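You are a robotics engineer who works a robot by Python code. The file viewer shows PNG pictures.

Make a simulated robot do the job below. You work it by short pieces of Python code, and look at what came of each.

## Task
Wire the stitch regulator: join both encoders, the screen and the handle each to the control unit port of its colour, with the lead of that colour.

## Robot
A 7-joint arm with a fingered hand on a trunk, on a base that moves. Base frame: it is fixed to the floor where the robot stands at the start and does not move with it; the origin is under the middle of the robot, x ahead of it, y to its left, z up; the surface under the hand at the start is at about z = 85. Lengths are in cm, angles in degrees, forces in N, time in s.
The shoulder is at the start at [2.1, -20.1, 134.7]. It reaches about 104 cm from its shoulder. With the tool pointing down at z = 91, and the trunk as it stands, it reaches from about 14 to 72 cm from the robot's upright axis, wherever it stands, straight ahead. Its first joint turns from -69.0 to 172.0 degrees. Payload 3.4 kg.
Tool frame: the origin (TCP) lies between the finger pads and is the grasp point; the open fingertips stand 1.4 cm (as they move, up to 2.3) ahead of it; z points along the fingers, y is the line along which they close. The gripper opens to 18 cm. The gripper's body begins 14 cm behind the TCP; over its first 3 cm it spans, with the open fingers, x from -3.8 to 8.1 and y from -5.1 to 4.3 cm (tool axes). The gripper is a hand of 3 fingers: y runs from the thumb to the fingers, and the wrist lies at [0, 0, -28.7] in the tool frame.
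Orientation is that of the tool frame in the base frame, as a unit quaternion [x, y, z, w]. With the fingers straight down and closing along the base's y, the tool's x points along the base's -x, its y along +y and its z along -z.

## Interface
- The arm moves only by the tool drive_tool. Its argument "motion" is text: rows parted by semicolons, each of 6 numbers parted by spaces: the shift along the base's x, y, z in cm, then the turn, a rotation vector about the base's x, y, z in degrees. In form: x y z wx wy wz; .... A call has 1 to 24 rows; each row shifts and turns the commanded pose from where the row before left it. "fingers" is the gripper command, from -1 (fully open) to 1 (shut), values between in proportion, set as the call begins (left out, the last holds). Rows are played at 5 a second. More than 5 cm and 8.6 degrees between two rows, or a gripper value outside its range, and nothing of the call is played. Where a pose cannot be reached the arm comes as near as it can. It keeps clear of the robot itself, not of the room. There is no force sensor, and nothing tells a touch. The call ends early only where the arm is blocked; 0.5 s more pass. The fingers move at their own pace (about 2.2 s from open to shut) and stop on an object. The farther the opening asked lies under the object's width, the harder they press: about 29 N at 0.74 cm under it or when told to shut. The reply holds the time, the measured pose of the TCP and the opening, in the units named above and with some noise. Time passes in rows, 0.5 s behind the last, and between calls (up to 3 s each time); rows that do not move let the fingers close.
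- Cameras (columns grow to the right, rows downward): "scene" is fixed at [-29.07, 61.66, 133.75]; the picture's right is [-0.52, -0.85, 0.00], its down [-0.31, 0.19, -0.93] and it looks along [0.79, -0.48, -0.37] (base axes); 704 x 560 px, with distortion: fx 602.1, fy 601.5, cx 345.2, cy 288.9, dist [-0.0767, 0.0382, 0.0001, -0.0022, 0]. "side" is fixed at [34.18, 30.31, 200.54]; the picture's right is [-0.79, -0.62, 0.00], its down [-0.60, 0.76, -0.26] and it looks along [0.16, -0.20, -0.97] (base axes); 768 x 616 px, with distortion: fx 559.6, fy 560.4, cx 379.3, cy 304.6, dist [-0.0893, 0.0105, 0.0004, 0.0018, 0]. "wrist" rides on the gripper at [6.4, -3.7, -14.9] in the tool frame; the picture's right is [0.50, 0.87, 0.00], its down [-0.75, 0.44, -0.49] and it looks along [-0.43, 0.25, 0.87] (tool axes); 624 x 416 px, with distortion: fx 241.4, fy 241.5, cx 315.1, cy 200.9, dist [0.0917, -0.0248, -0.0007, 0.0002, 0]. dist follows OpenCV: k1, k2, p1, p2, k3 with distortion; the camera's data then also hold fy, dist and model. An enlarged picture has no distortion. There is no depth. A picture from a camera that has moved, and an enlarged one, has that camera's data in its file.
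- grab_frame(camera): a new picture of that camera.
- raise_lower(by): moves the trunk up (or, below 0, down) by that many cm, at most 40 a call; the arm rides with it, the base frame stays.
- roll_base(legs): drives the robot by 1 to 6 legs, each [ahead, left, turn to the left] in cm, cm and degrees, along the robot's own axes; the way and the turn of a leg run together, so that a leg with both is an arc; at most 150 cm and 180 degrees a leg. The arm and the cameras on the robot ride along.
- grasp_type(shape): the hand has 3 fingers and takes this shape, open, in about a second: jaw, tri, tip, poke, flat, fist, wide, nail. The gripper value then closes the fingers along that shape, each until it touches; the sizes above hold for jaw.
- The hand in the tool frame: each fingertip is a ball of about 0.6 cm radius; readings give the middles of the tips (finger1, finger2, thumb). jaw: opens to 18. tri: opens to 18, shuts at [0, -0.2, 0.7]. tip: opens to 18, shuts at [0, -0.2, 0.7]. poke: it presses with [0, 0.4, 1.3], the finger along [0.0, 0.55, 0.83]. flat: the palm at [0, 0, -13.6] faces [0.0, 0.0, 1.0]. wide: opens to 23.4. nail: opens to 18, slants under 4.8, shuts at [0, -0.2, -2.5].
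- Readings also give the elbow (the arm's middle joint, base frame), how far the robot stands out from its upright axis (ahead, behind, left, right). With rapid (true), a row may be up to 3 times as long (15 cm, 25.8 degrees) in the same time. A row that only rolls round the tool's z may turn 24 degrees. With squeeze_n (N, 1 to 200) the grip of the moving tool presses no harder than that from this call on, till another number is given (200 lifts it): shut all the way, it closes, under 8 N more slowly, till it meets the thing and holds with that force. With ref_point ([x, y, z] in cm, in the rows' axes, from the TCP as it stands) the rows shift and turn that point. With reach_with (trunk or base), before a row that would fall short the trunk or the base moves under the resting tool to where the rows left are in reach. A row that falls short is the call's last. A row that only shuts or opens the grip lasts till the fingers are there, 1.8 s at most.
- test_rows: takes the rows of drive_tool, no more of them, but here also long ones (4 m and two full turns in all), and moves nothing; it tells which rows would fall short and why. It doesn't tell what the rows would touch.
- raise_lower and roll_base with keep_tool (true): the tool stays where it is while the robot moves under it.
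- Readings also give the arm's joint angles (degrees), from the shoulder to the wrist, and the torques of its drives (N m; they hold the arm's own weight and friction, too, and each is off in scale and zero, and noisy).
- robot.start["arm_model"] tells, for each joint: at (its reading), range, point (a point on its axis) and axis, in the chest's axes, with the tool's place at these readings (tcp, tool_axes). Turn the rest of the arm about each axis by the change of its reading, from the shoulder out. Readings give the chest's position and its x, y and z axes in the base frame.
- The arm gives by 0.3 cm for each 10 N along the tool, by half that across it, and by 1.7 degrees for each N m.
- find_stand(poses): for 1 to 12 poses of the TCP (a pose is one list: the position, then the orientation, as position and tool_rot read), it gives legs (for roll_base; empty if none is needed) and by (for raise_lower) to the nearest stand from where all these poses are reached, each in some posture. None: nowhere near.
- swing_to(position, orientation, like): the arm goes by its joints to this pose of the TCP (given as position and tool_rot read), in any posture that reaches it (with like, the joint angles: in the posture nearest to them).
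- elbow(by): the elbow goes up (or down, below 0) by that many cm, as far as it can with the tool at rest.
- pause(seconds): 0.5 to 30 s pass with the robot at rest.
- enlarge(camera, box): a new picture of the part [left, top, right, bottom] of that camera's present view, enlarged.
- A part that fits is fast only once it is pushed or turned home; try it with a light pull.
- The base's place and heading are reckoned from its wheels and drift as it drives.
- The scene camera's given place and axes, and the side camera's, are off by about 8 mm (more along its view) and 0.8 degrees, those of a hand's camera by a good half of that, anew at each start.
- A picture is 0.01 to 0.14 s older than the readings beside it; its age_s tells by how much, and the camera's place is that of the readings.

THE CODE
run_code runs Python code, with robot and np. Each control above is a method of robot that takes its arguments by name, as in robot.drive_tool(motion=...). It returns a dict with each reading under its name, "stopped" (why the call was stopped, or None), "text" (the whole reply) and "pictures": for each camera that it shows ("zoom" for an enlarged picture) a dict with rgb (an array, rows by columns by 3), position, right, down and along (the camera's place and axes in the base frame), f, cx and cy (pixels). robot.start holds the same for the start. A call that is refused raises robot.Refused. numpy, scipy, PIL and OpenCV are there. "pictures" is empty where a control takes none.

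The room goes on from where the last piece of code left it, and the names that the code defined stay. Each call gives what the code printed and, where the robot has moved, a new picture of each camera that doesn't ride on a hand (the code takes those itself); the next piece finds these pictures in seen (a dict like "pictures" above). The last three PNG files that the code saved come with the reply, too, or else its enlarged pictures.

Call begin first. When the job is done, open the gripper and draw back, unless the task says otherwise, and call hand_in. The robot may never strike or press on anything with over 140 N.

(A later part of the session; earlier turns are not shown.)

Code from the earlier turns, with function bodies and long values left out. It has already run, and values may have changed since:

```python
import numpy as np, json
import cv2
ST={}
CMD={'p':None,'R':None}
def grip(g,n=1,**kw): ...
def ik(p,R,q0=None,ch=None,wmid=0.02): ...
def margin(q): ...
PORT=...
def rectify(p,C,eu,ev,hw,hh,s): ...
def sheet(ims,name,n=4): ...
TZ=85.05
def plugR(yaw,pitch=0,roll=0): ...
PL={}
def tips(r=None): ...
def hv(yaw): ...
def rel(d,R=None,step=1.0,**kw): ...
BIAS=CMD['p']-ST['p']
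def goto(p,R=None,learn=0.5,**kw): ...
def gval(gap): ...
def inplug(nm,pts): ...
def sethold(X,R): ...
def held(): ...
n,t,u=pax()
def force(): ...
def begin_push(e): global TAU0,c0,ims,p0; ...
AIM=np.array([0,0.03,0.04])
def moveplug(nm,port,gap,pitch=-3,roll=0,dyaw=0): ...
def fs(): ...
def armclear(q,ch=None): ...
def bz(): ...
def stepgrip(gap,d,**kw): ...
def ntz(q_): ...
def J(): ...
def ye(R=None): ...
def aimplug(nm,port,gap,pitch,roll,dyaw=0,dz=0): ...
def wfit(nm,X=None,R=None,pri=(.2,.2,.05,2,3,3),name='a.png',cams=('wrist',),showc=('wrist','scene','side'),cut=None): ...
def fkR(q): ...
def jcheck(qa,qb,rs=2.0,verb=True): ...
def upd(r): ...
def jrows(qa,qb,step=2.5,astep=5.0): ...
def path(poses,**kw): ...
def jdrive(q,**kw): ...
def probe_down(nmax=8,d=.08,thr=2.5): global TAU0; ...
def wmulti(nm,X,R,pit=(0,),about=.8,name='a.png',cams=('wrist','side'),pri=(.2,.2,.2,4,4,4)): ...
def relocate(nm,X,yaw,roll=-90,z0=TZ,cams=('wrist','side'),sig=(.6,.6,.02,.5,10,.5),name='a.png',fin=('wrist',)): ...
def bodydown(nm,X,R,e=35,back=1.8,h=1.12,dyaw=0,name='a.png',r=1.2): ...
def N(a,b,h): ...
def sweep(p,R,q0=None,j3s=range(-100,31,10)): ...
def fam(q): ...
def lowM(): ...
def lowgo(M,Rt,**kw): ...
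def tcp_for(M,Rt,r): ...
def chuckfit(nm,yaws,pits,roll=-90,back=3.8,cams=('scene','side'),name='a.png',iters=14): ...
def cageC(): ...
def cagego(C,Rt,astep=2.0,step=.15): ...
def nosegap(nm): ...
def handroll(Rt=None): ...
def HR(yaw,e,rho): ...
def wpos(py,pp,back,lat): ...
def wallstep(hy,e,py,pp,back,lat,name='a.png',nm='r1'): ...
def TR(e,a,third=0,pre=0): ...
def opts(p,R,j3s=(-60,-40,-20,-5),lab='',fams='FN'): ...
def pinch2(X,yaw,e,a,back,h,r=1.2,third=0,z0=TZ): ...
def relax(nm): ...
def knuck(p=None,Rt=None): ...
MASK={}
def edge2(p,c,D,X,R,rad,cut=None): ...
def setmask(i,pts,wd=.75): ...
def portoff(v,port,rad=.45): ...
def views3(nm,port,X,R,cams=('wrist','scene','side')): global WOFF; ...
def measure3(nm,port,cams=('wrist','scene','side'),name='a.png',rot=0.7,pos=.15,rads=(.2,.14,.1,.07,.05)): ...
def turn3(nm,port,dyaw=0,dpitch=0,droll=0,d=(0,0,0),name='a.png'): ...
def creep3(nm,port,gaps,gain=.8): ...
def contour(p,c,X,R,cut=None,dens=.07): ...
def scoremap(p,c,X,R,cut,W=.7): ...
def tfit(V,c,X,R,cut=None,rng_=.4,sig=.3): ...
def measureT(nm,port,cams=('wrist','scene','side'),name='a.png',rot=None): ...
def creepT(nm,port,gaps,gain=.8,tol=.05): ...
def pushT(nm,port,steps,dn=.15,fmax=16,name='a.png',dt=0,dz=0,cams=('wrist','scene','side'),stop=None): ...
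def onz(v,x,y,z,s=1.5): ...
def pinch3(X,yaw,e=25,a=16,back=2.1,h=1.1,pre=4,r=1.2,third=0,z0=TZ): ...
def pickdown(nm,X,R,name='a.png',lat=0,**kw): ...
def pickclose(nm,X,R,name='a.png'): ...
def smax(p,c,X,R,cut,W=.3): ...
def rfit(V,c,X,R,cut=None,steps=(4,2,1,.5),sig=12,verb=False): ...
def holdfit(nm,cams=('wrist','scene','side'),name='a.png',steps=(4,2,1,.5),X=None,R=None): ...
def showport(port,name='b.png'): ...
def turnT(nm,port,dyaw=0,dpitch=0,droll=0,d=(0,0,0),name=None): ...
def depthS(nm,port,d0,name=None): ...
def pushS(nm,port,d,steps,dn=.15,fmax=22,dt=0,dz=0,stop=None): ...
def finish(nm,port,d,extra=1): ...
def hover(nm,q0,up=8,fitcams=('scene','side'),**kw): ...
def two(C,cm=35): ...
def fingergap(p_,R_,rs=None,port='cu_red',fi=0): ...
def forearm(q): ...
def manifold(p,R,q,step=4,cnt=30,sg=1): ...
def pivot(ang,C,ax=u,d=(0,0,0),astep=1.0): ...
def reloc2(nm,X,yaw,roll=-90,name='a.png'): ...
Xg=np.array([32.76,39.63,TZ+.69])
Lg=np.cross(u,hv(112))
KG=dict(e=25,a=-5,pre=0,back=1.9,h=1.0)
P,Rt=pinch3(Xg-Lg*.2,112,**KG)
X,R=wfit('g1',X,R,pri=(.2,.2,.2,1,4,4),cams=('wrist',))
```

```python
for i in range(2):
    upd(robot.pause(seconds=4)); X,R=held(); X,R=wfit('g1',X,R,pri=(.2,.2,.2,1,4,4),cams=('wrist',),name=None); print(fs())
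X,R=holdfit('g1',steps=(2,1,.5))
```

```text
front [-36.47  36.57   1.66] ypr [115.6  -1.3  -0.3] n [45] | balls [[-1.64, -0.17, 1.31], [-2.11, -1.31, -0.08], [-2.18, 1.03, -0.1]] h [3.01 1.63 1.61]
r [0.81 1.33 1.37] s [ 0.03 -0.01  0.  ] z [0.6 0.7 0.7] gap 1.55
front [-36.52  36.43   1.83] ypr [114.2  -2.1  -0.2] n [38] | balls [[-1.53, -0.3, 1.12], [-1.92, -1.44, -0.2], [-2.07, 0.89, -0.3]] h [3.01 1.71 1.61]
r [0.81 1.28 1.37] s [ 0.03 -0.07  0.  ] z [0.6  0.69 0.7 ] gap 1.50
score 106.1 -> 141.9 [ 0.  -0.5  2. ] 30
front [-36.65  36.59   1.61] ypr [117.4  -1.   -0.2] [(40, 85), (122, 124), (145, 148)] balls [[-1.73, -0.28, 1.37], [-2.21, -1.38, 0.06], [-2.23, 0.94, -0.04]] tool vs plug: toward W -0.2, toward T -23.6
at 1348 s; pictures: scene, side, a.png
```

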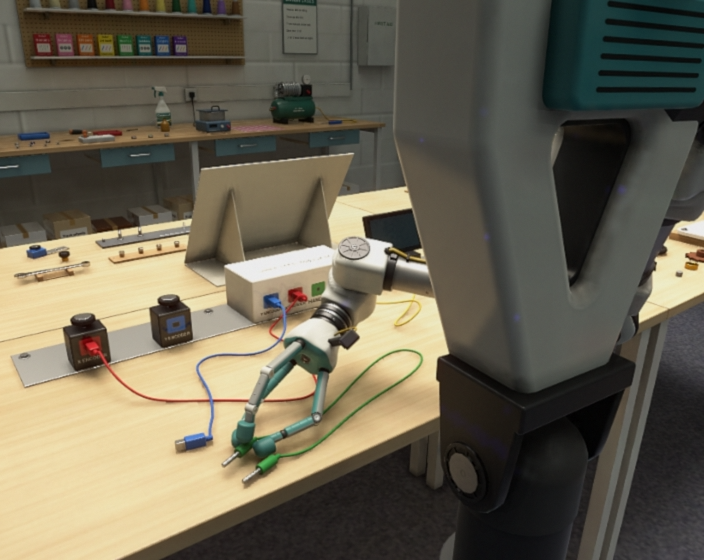

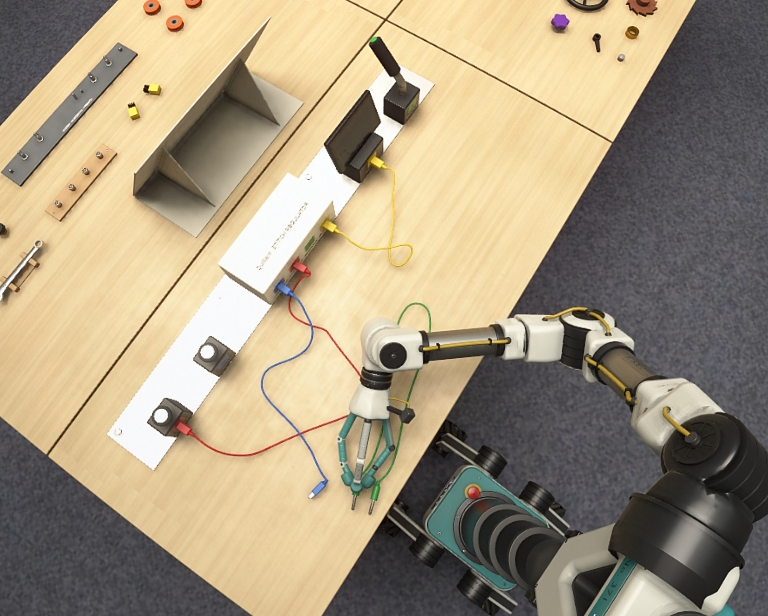

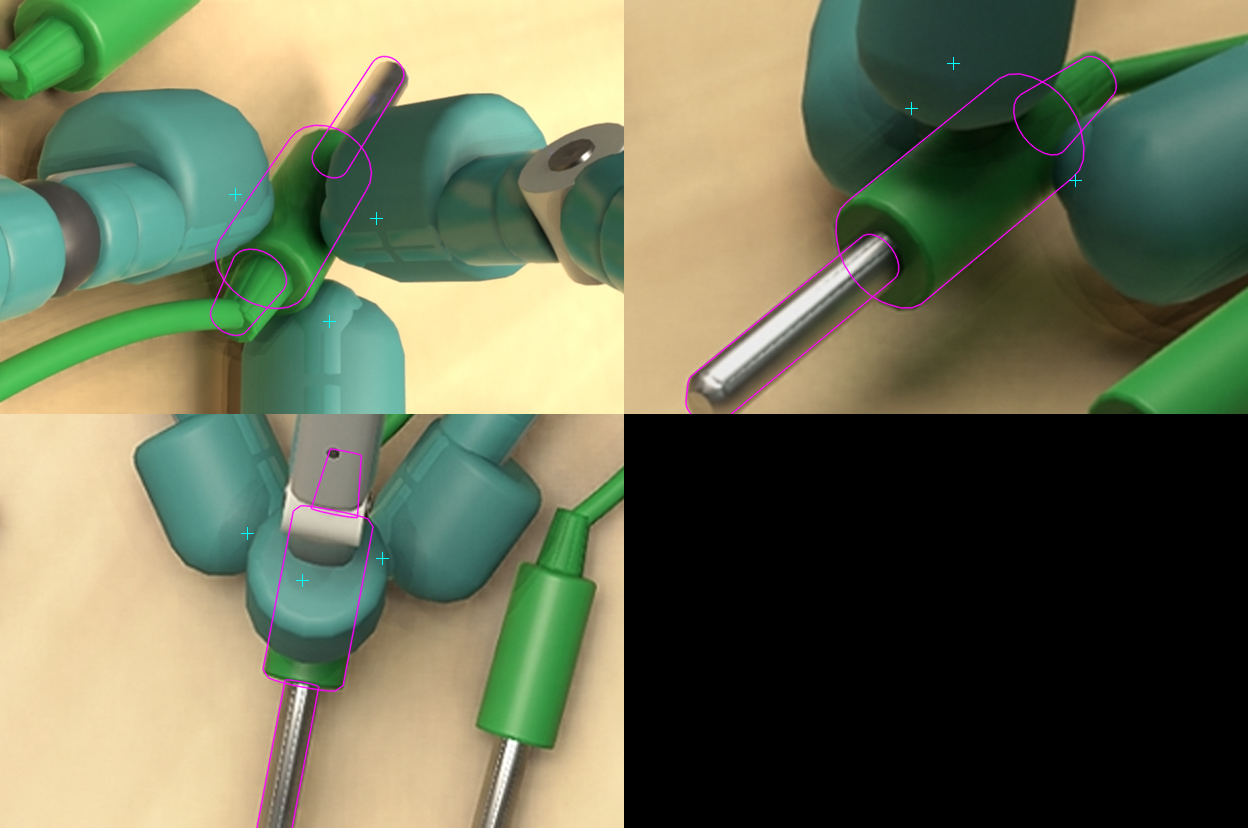

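```python
def aimg(nm,port,gap,pitch=0,dyaw=0,rho=-120):
    # round plug: choose the plug's roll so that the hand keeps the roll rho
    best=min(np.arange(-40,40.1,.5),key=lambda ro:abs(handroll(moveplug(nm,port,gap,pitch,ro,dyaw)[1])-rho)); return aimplug(nm,port,gap,pitch,best,dyaw)
print(handroll()); rel(u*7,step=1.2); print(fs(),J().round())
p1,R1=aimg('g1','cu_green',5); qc,e=ik(p1+u*4,R1,[14,32,-35,100,-13,-40,113],wmid=0); print(qc.round(),e); jcheck(J(),qc)
for s in (0,.25,.5,.75,1): p,Rr=fkR(J()+(qc-J())*s); print(ntz(p),ye(Rr),handroll(Rr))
```

```text
-120.1
r [0.81 1.28 1.37] s [ 0.03 -0.07  0.  ] z [0.6  0.69 0.7 ] gap 1.50 [ 27.  30. -43. 108. 100. -78.  -7.]
tool [ 4.7 23.6] balls [5.28 3.95 3.91] knuckles [12.78  4.6   4.62] cam 12.5 wrist 8.9
[  6.  45. -39. 110. -22. -39. 129.] 3.5213810813309135e-14
to [62.  4. 94.] [ 4.7 23.6] dev 12.8 sink 12.4 hand clear -4.9 arm clear 10.3 nmax 62.1
[-35.42  34.66   0.06] [117.1  25.1] -120.0
[-24.85  24.92  -9.9 ] [88.9 46.5] -106.4
[-16.43  12.2  -12.22] [44.9 53.8] -117.4
[-11.55   2.18  -7.56] [12.8 41.6] -125.4
[-10.55  -1.17   0.12] [ 4.7 23.6] -119.8
at 1350 s; pictures: scene, side
```

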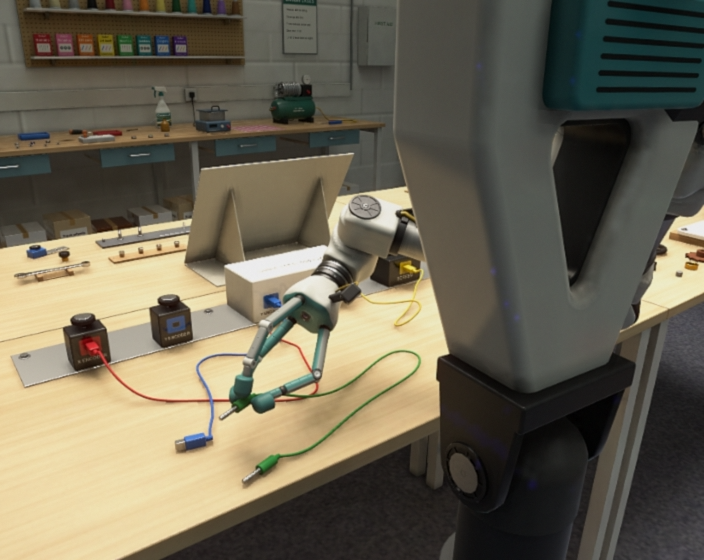

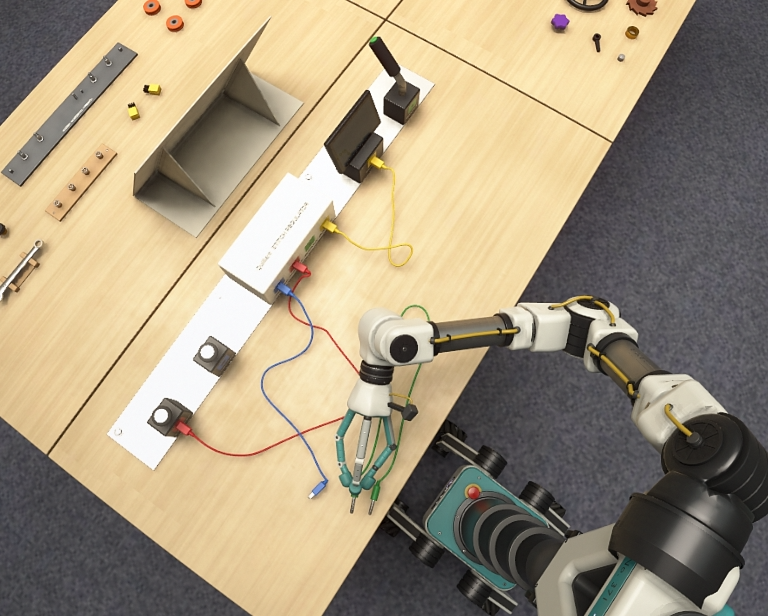

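```python
def level(pb,Rb,cnt=20,via=None):
    pa,Ra=CMD['p']-BIAS,CMD['R']; (ya,ea),(yb,eb)=ye(Ra),ye(Rb); ra,rb=handroll(Ra),handroll(Rb); out=[]
    for s in np.linspace(0,1,cnt+1)[1:]:
        p=pa+(pb-pa)*s
        if via is not None: p=p+np.array(via)*4*s*(1-s)
        out.append((p,HR(ya+(yb-ya)*s,ea+(eb-ea)*s,ra+(rb-ra)*s)))
    out[-1]=(pb,Rb); return out
def vet(poses,q=None):
    q=J() if q is None else q
    for i,(p,Rr) in enumerate(poses):
        q,e=ik(p,Rr,q,wmid=0.002)
        if i%3==2 or i==len(poses)-1: print(q.round().astype(int),'e%.2f m%.0f c%.1f'%(e,margin(q),armclear(q)))
poses=level(p1+u*4,R1,22); vet(poses)
```

```text
[ 24  42 -43 114 102 -62  -3] e0.00 m30 c15.9
[ 13  45 -33 119  95 -54   4] e0.00 m25 c15.7
[  5  49 -28 123  86 -42  15] e0.00 m21 c15.5
[  4  56 -35 125  65 -24  39] e0.00 m19 c15.8
[  0  54 -36 121  24 -18  79] e0.00 m23 c14.7
[ -4  44 -28 118   6 -27  92] e0.00 m26 c13.0
[ -5  26 -18 115  -2 -38  88] e0.00 m29 c13.3
[ -3  22 -17 113  -7 -40  90] e0.00 m31 c13.0
at 1350 s; pictures: none, as the robot has not moved
```

```python
path(poses); print(fs())
p_,R_=aimg('g1','cu_green',1.5); goto(p_+u*.3,R_,step=.8); print(J().round(),'c %.1f'%armclear(J()),fs())
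X,R=holdfit('g1',steps=(3,1.5,.7))
```

```text
[ -3.   4.  -4. 115.   2. -45.  61.] [62.   4.2 94.5] [ 4.9 23.8] err [ 0.13 -0.04  0.07] c 16.6
r [0.81 1.28 1.37] s [ 0.03 -0.07  0.  ] z [0.6  0.69 0.7 ] gap 1.50
tool [ 4.7 23.6] balls [5.28 3.95 3.91] knuckles [12.78  4.6   4.62] cam 12.5 wrist 8.9
[  1.   2.  -4. 105.   3. -39.  60.] c 13.1 r [0.81 1.28 1.37] s [ 0.03 -0.07  0.  ] z [0.6  0.69 0.7 ] gap 1.51
score 54.0 -> 72.4 [ 0.   0.7 -2.2] 41
front [-4.13 -1.33  5.01] ypr [ 3.  -0.9 -0.2] [(32, 53), (79, 83), (140, 142)] balls [[-1.97, 0.08, 1.23], [-2.39, -1.04, -0.09], [-2.5, 1.28, -0.18]] tool vs plug: toward W 1.8, toward T -22.9
at 1357 s; pictures: scene, side, a.png
```

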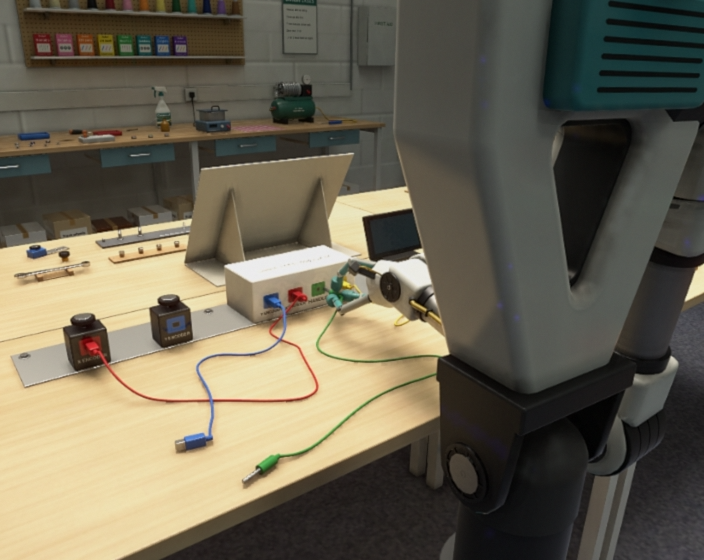

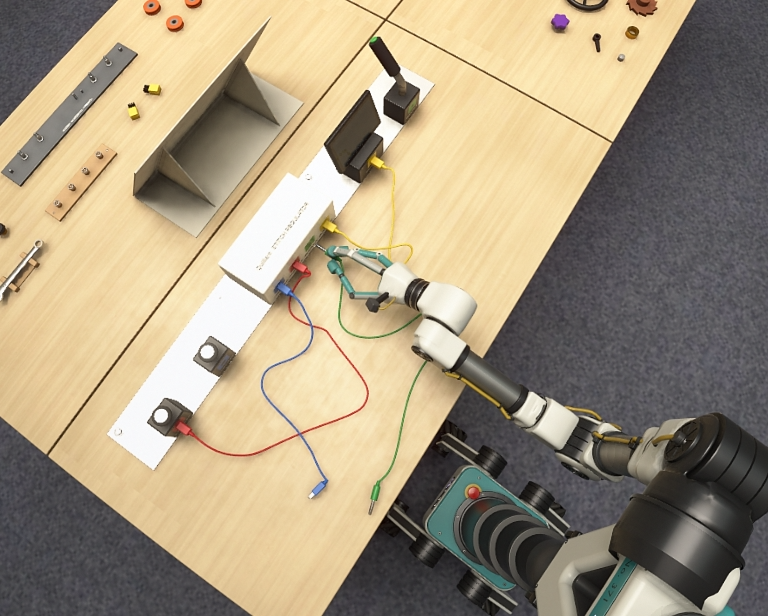

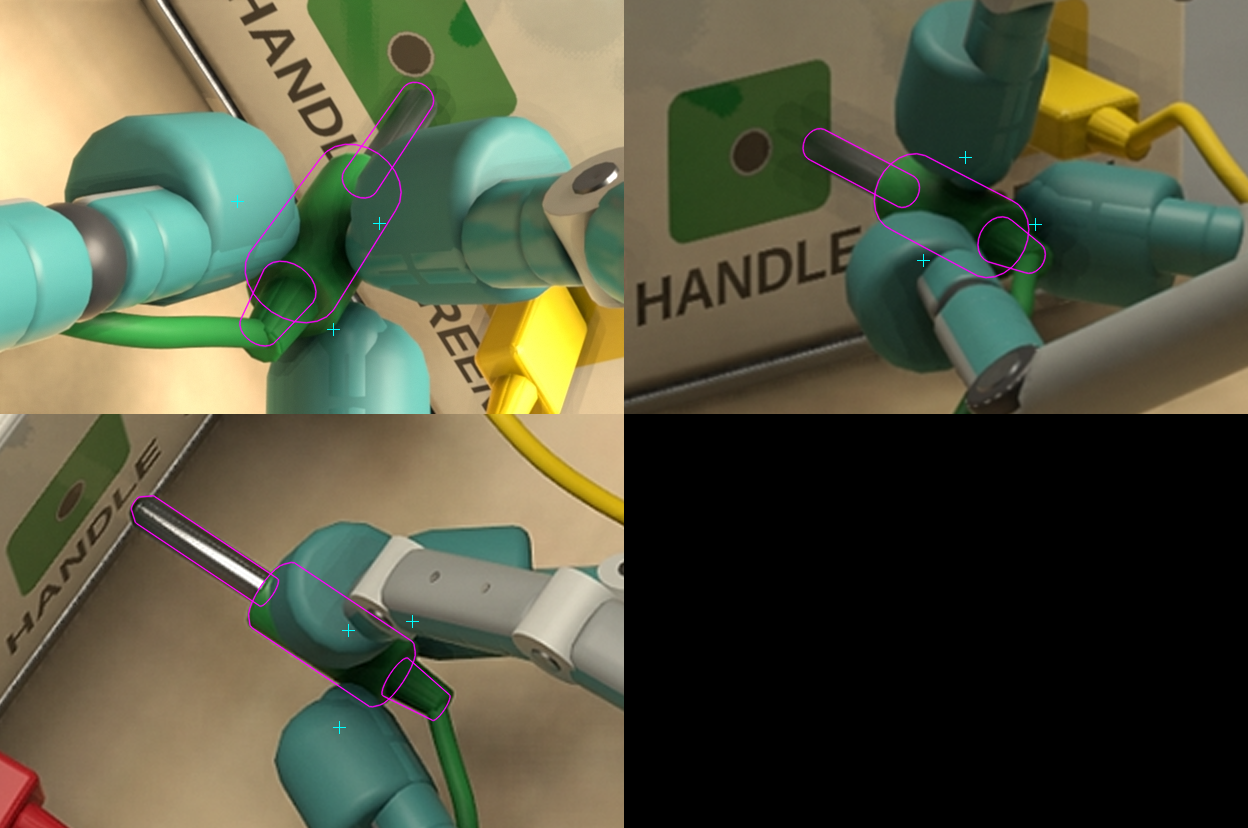

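```python
AIM0=AIM.copy(); AIM[:]=0
p_,R_=aimg('g1','cu_green',.7); goto(p_,R_,step=.25,astep=1.2); WOFF=np.zeros(3); MASK.clear()
e=measureT('g1','cu_green',name=None); e=measureT('g1','cu_green',rot=1.5); print(fs())
def showhole(port,name='b.png'):
    o=[]
    for v in ST['V']:
        im=rectify(v,PORT[port],-t,-u,2.2,2.0,0.01).copy(); cv2.circle(im,(220,200),31,(0,255,255),1)
        cv2.rectangle(im,(50,61),(390,339),(0,255,255),1); o.append(im)
    sheet(o,name,3)
showhole('cu_green')
```

```text
tool [ 6.9 22.9] balls [5.1  3.76 3.73] knuckles [12.55  4.32  4.34] cam 12.2 wrist 8.4
tip n,t,z [-0.73  0.07 -0.14] | ypr [ 5.  -0.3  0. ] | r [0.81 1.28 1.37] | pinch [-2.29  0.06  0.42] [(64, 67), (81, 82), (134, 135)] W [0.03 0.02]
tip n,t,z [-0.71  0.1  -0.13] | ypr [6.  0.1 0.7] | r [0.81 1.28 1.37] | pinch [-2.3   0.12  0.44] [(61, 65), (82, 83), (130, 134)] W [0.03 0.02]
r [0.81 1.28 1.37] s [ 0.03 -0.07  0.  ] z [0.6  0.69 0.7 ] gap 1.51
at 1358 s; pictures: scene, side, a.png, b.png
```

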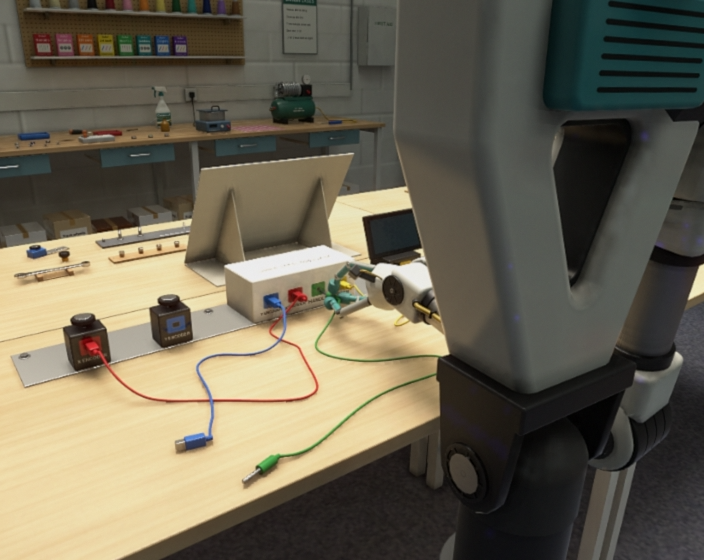

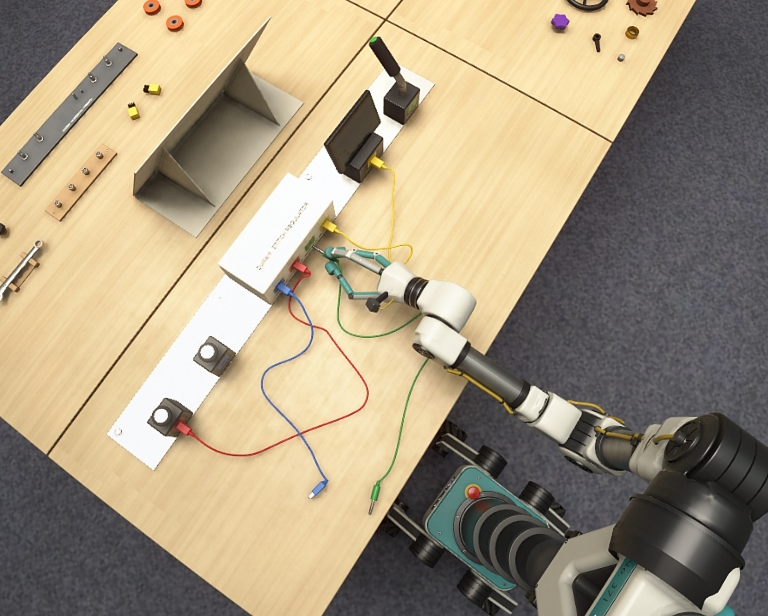

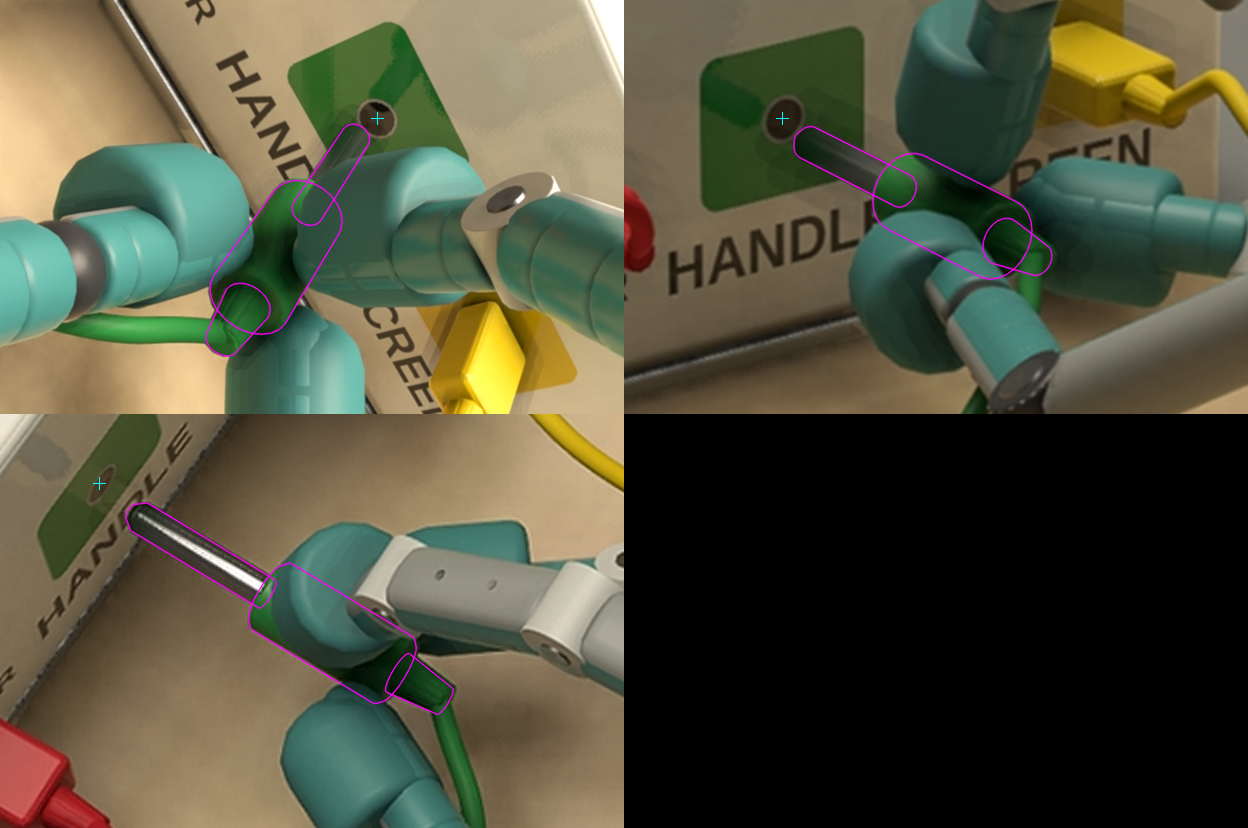

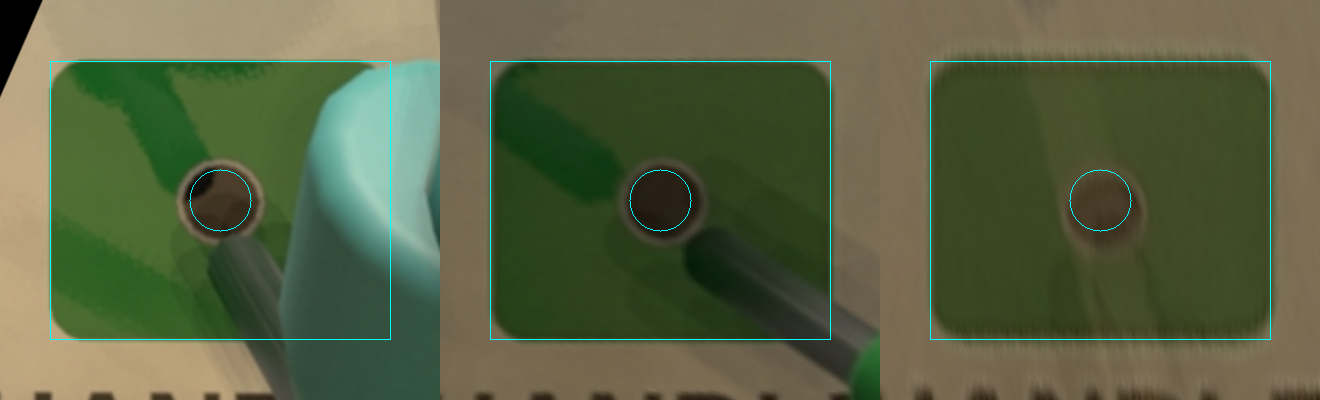

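```python
e=turnT('g1','cu_green',dyaw=-.5,d=n*.25-t*.08+u*.12)
e=creepT('g1','cu_green',[.2],gain=.9); begin_push(e); rel(-(t*e[1]+u*e[2])*.8,step=.1)
e=pushT('g1','cu_green',4,dn=.2,fmax=8,stop=.7); print(fs())
```

```text
tip n,t,z [-0.41  0.01 -0.11] | ypr [5.7 0.4 0.4] | r [0.81 1.28 1.37] | pinch [-2.32  0.17  0.39] [(71, 72), (79, 80), (141, 144)] W [-0.12 -0.04]
    knuck [12.47  4.28  4.24] c 12.1 [  1.   4.  -5. 103.   5. -37.  59.]
tip n,t,z [-0.28 -0.07  0.17] | ypr [5.6 0.2 0.6] | r [0.81 1.28 1.37] | pinch [-2.33 -0.01  0.42] [(65, 68), (76, 77), (142, 144)] W [-0.09 -0.  ]
tip n,t,z [-0.07  0.   -0.08] | ypr [5.6 0.2 0.6] | r [0.81 1.28 1.37] | pinch [-2.42  0.09  0.54] [(70, 73), (77, 78), (138, 144)] W [-0.14  0.06]
      cmd [-0.08 -0.01  0.03] moved [-0.17  0.1   0.04] F [ 1.7 -0.  -1. ]
tip n,t,z [ 0.14 -0.01 -0.04] | ypr [5.6 0.2 0.6] | r [0.81 1.28 1.37] | pinch [-2.35  0.04  0.39] [(55, 61), (70, 70), (128, 131)] W [-0.06  0.06]
      cmd [ 0.12 -0.01  0.03] moved [ 0.11  0.04 -0.07] F [ 3.5  0.7 -1.5]
tip n,t,z [ 0.32  0.01 -0.08] | ypr [5.6 0.2 0.6] | r [0.81 1.28 1.37] | pinch [-2.25  0.07  0.34] [(55, 55), (63, 64), (119, 123)] W [-0.01  0.05]
      cmd [ 0.32 -0.01  0.03] moved [ 0.4   0.08 -0.16] F [ 3.6  0.4 -1.6]
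tip n,t,z [ 0.63 -0.03 -0.06] | ypr [5.6 0.2 0.6] | r [0.81 1.28 1.37] | pinch [-2.32  0.17  0.47] [(57, 58), (62, 62), (121, 122)] W [-0.02 -0.01]
      cmd [ 0.52 -0.01  0.03] moved [ 0.63  0.14 -0.01] F [ 4.1  0.5 -2.1]
r [0.81 1.28 1.37] s [ 0.03 -0.07  0.  ] z [0.6  0.69 0.7 ] gap 1.51
at 1364 s; pictures: scene, side, a.png
```

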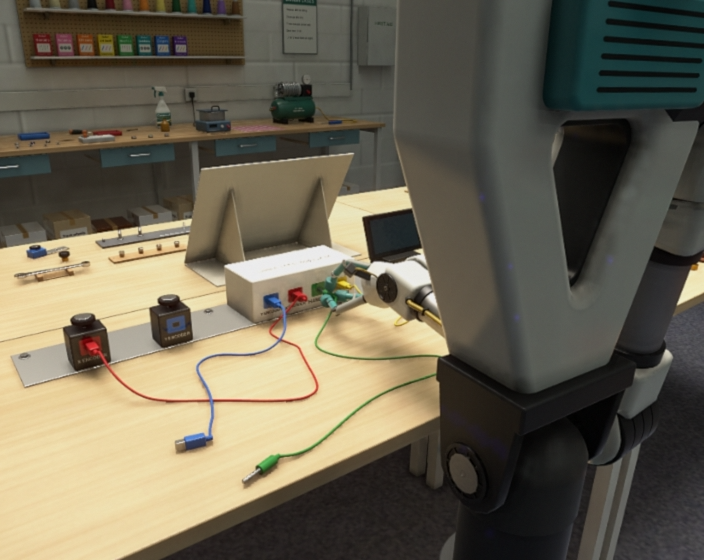

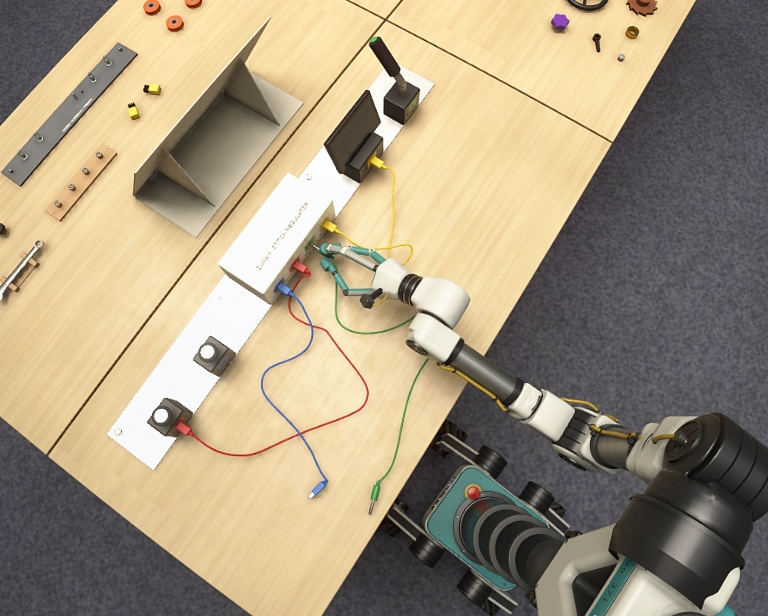

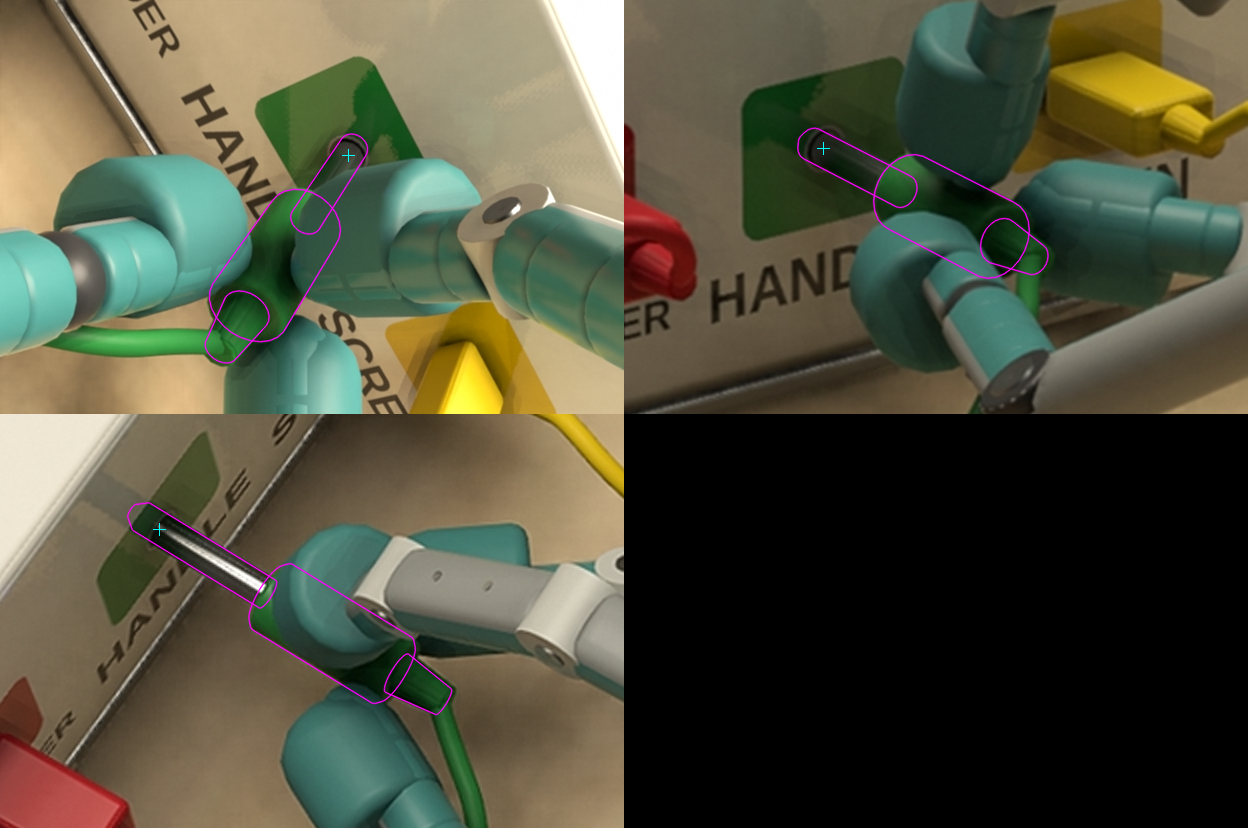

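```python
rel(u*.04,step=.1); e=pushT('g1','cu_green',7,dn=.25,fmax=9.5,stop=2.2); print(fs())
```

```text
tip n,t,z [ 0.84  0.02 -0.07] | ypr [5.6 0.2 0.6] | r [0.81 1.28 1.37] | pinch [-2.4   0.14  0.47] [(51, 54), (54, 57), (112, 118)] W [-0.11 -0.02]
      cmd [ 0.77 -0.01  0.07] moved [ 0.77  0.17 -0.02] F [ 3.6  1.1 -1.1]
tip n,t,z [ 0.96  0.07 -0.03] | ypr [5.6 0.2 0.6] | r [0.81 1.28 1.37] | pinch [-2.35  0.09  0.27] [(48, 49), (52, 53), (102, 110)] W [-0.01  0.04]
      cmd [ 1.02 -0.01  0.07] moved [ 0.94  0.17 -0.18] F [ 1.8  1.2 -0.3]
tip n,t,z [ 1.14  0.05 -0.03] | ypr [5.5 0.3 0.5] | r [0.81 1.15 1.37] | pinch [-2.36  0.24  0.43] [(44, 49), (51, 52), (105, 106)] W [-0.09  0.11]
      cmd [ 1.27 -0.01  0.07] moved [ 1.12  0.27 -0.04] F [ 7.5  0.5 -1.7]
tip n,t,z [ 1.21  0.01 -0.12] | ypr [5.7 0.  0.5] | r [0.57 1.14 1.37] | pinch [-2.32  0.31  0.48] [(39, 44), (45, 47), (101, 102)] W [-0.04  0.15]
      cmd [ 1.52 -0.01  0.07] moved [1.32 0.23 0.02] F [ 9.6  0.5 -1.5]
r [0.57 1.13 1.37] s [-0.06  0.05  0.  ] z [0.43 0.66 0.7 ] gap 1.53
at 1369 s; pictures: scene, side, a.png
```

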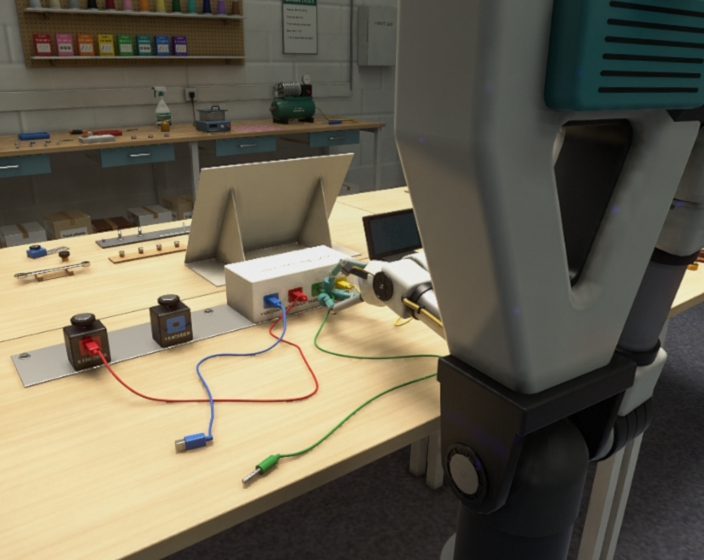

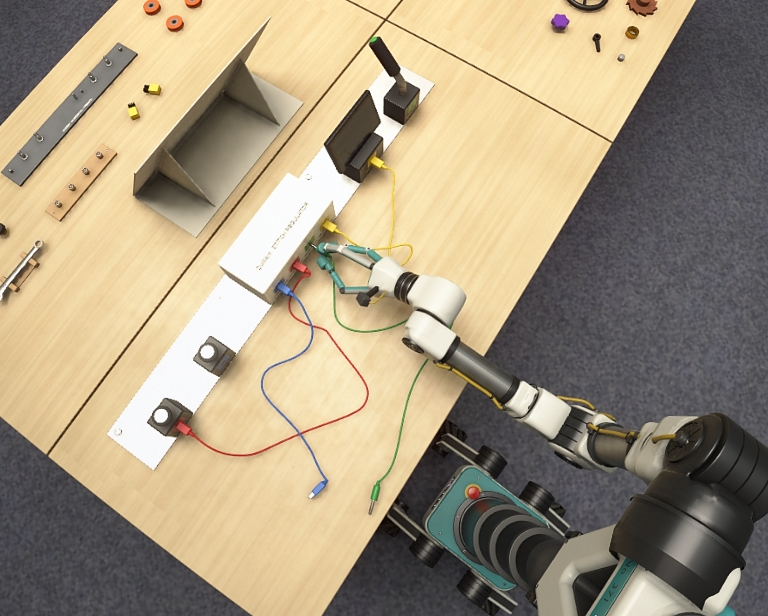

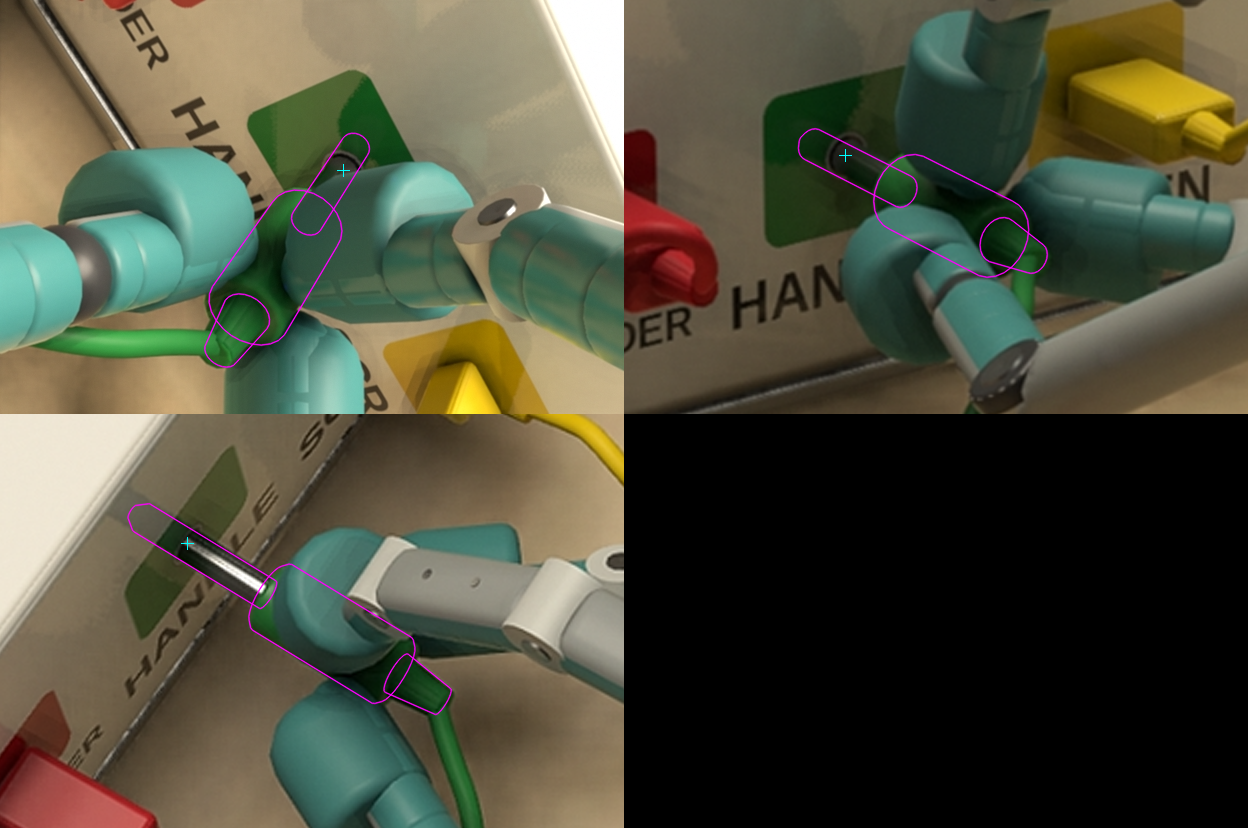

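```python
rel(-n*.22-t*.08,step=.1); print(force()); e=measureT('g1','cu_green',name=None); Xk,Rk=PL['g1']
stepgrip(2.05,-u*.1,squeeze_n=10); grip(gval(2.05),3)
sethold(Xk,Rk); e=measureT('g1','cu_green',rot=2); print(inplug('g1',tips()).round(2))
```

```text
[ 0.9  0.1 -0.1]
tip n,t,z [ 1.21  0.01 -0.04] | ypr [5.6 0.3 0.6] | r [0.65 1.39 1.37] | pinch [-2.25  0.11  0.44] [(46, 49), (49, 50), (107, 108)] W [-0.07  0.11]
r [1.46 1.59 1.57] s [ 0.03  0.02 -0.02] z [0.55 0.67 0.73] gap 2.16 [ 3.  -0.1 -0.9]
    balls n,t,z [[-3.47, -0.96, -2.82], [-4.21, -2.31, -4.96], [-4.22, 0.41, -4.97]]
gap 2.21 tips [[1.27, 0.8, 0.71], [-1.39, 0.78, 0.67], [-0.02, -1.57, 0.73]] pos [np.float64(67.78730188292566), np.float64(4.974973731497914), np.float64(90.40218419034484)]
tip n,t,z [1.17 0.04 0.09] | ypr [5.9 2.3 1.1] | r [1.5  1.59 1.57] | pinch [-2.13  0.04  0.64] [(83, 84), (67, 67), (111, 113)] W [-0.06  0.06]
[[-1.47  0.04  2.03]
 [-2.48 -1.32 -0.02]
 [-2.45  1.4  -0.08]]
at 1372 s; pictures: scene, side, a.png
```

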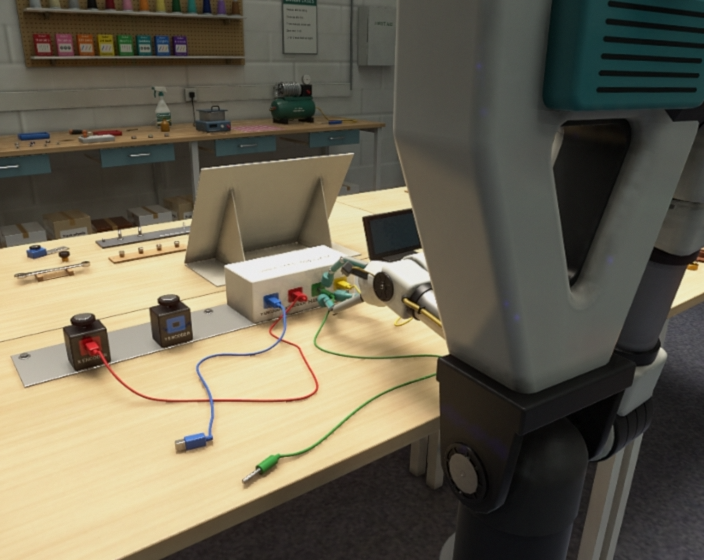

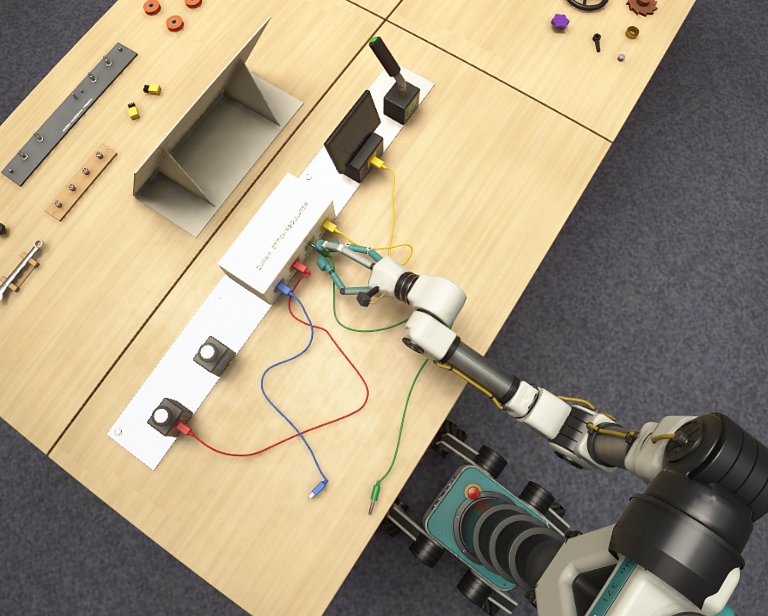

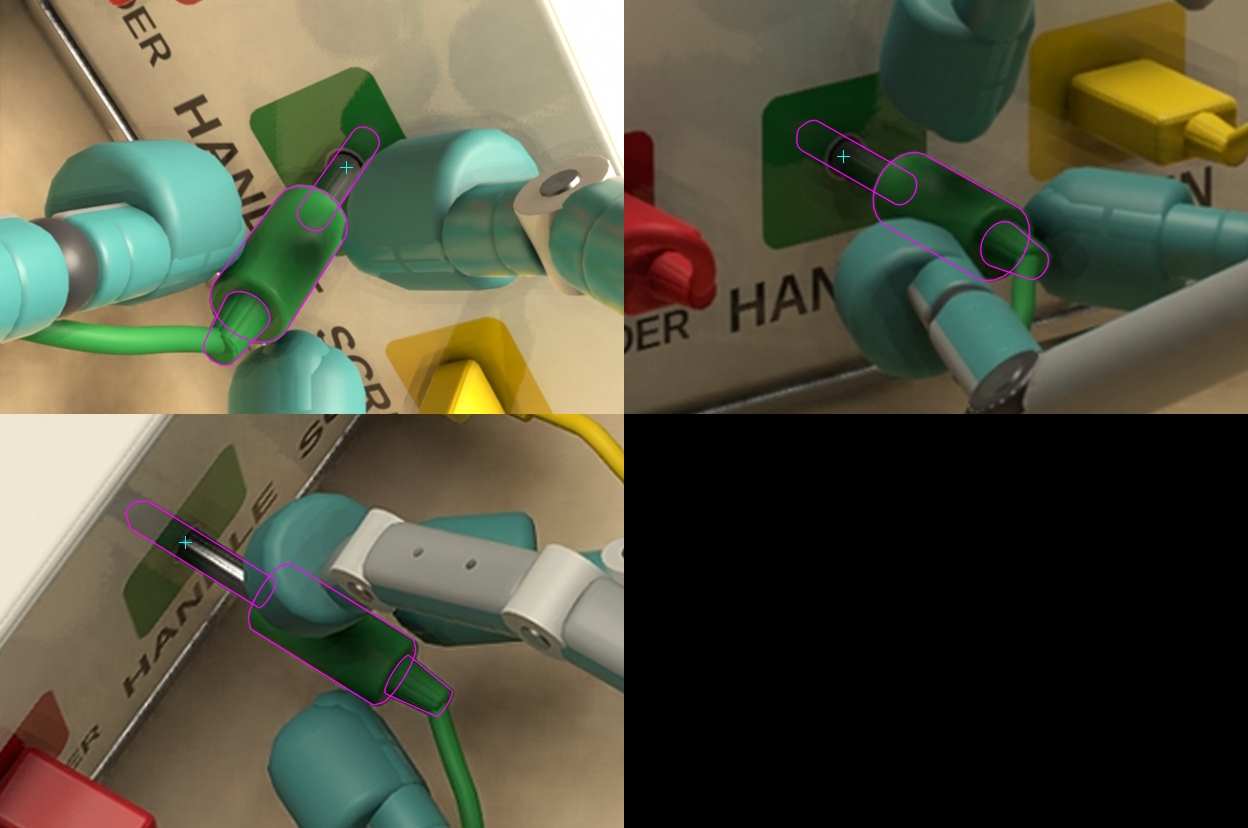

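```python
Xk,Rk=PL['g1']; C=tips().mean(0); pivot(-9,C,ax=t,d=-u*.55+n*.05,astep=1.5); print(ye(),J().round(),'c %.1f'%armclear(J()),knuck())
sethold(Xk,Rk); e=measureT('g1','cu_green',rot=2); print(inplug('g1',tips()).round(2),bz())
```

```text
[ 6.4 13.8] [  2.   4.  -4.  95.   8. -20.  55.] c 7.0 [11.85  2.54  2.53]
tip n,t,z [1.17 0.03 0.08] | ypr [5.4 2.5 0.1] | r [1.77 1.59 1.57] | pinch [-1.82  0.    0.18] [(82, 84), (78, 82), (109, 110)] W [-0.13  0.04]
[[-1.31  0.03  1.82]
 [-2.08 -1.37 -0.64]
 [-2.07  1.35 -0.65]] balls n,t,z [[-3.16, -0.92, -3.08], [-3.81, -2.33, -5.57], [-3.81, 0.4, -5.57]]
at 1374 s; pictures: scene, side, a.png
```

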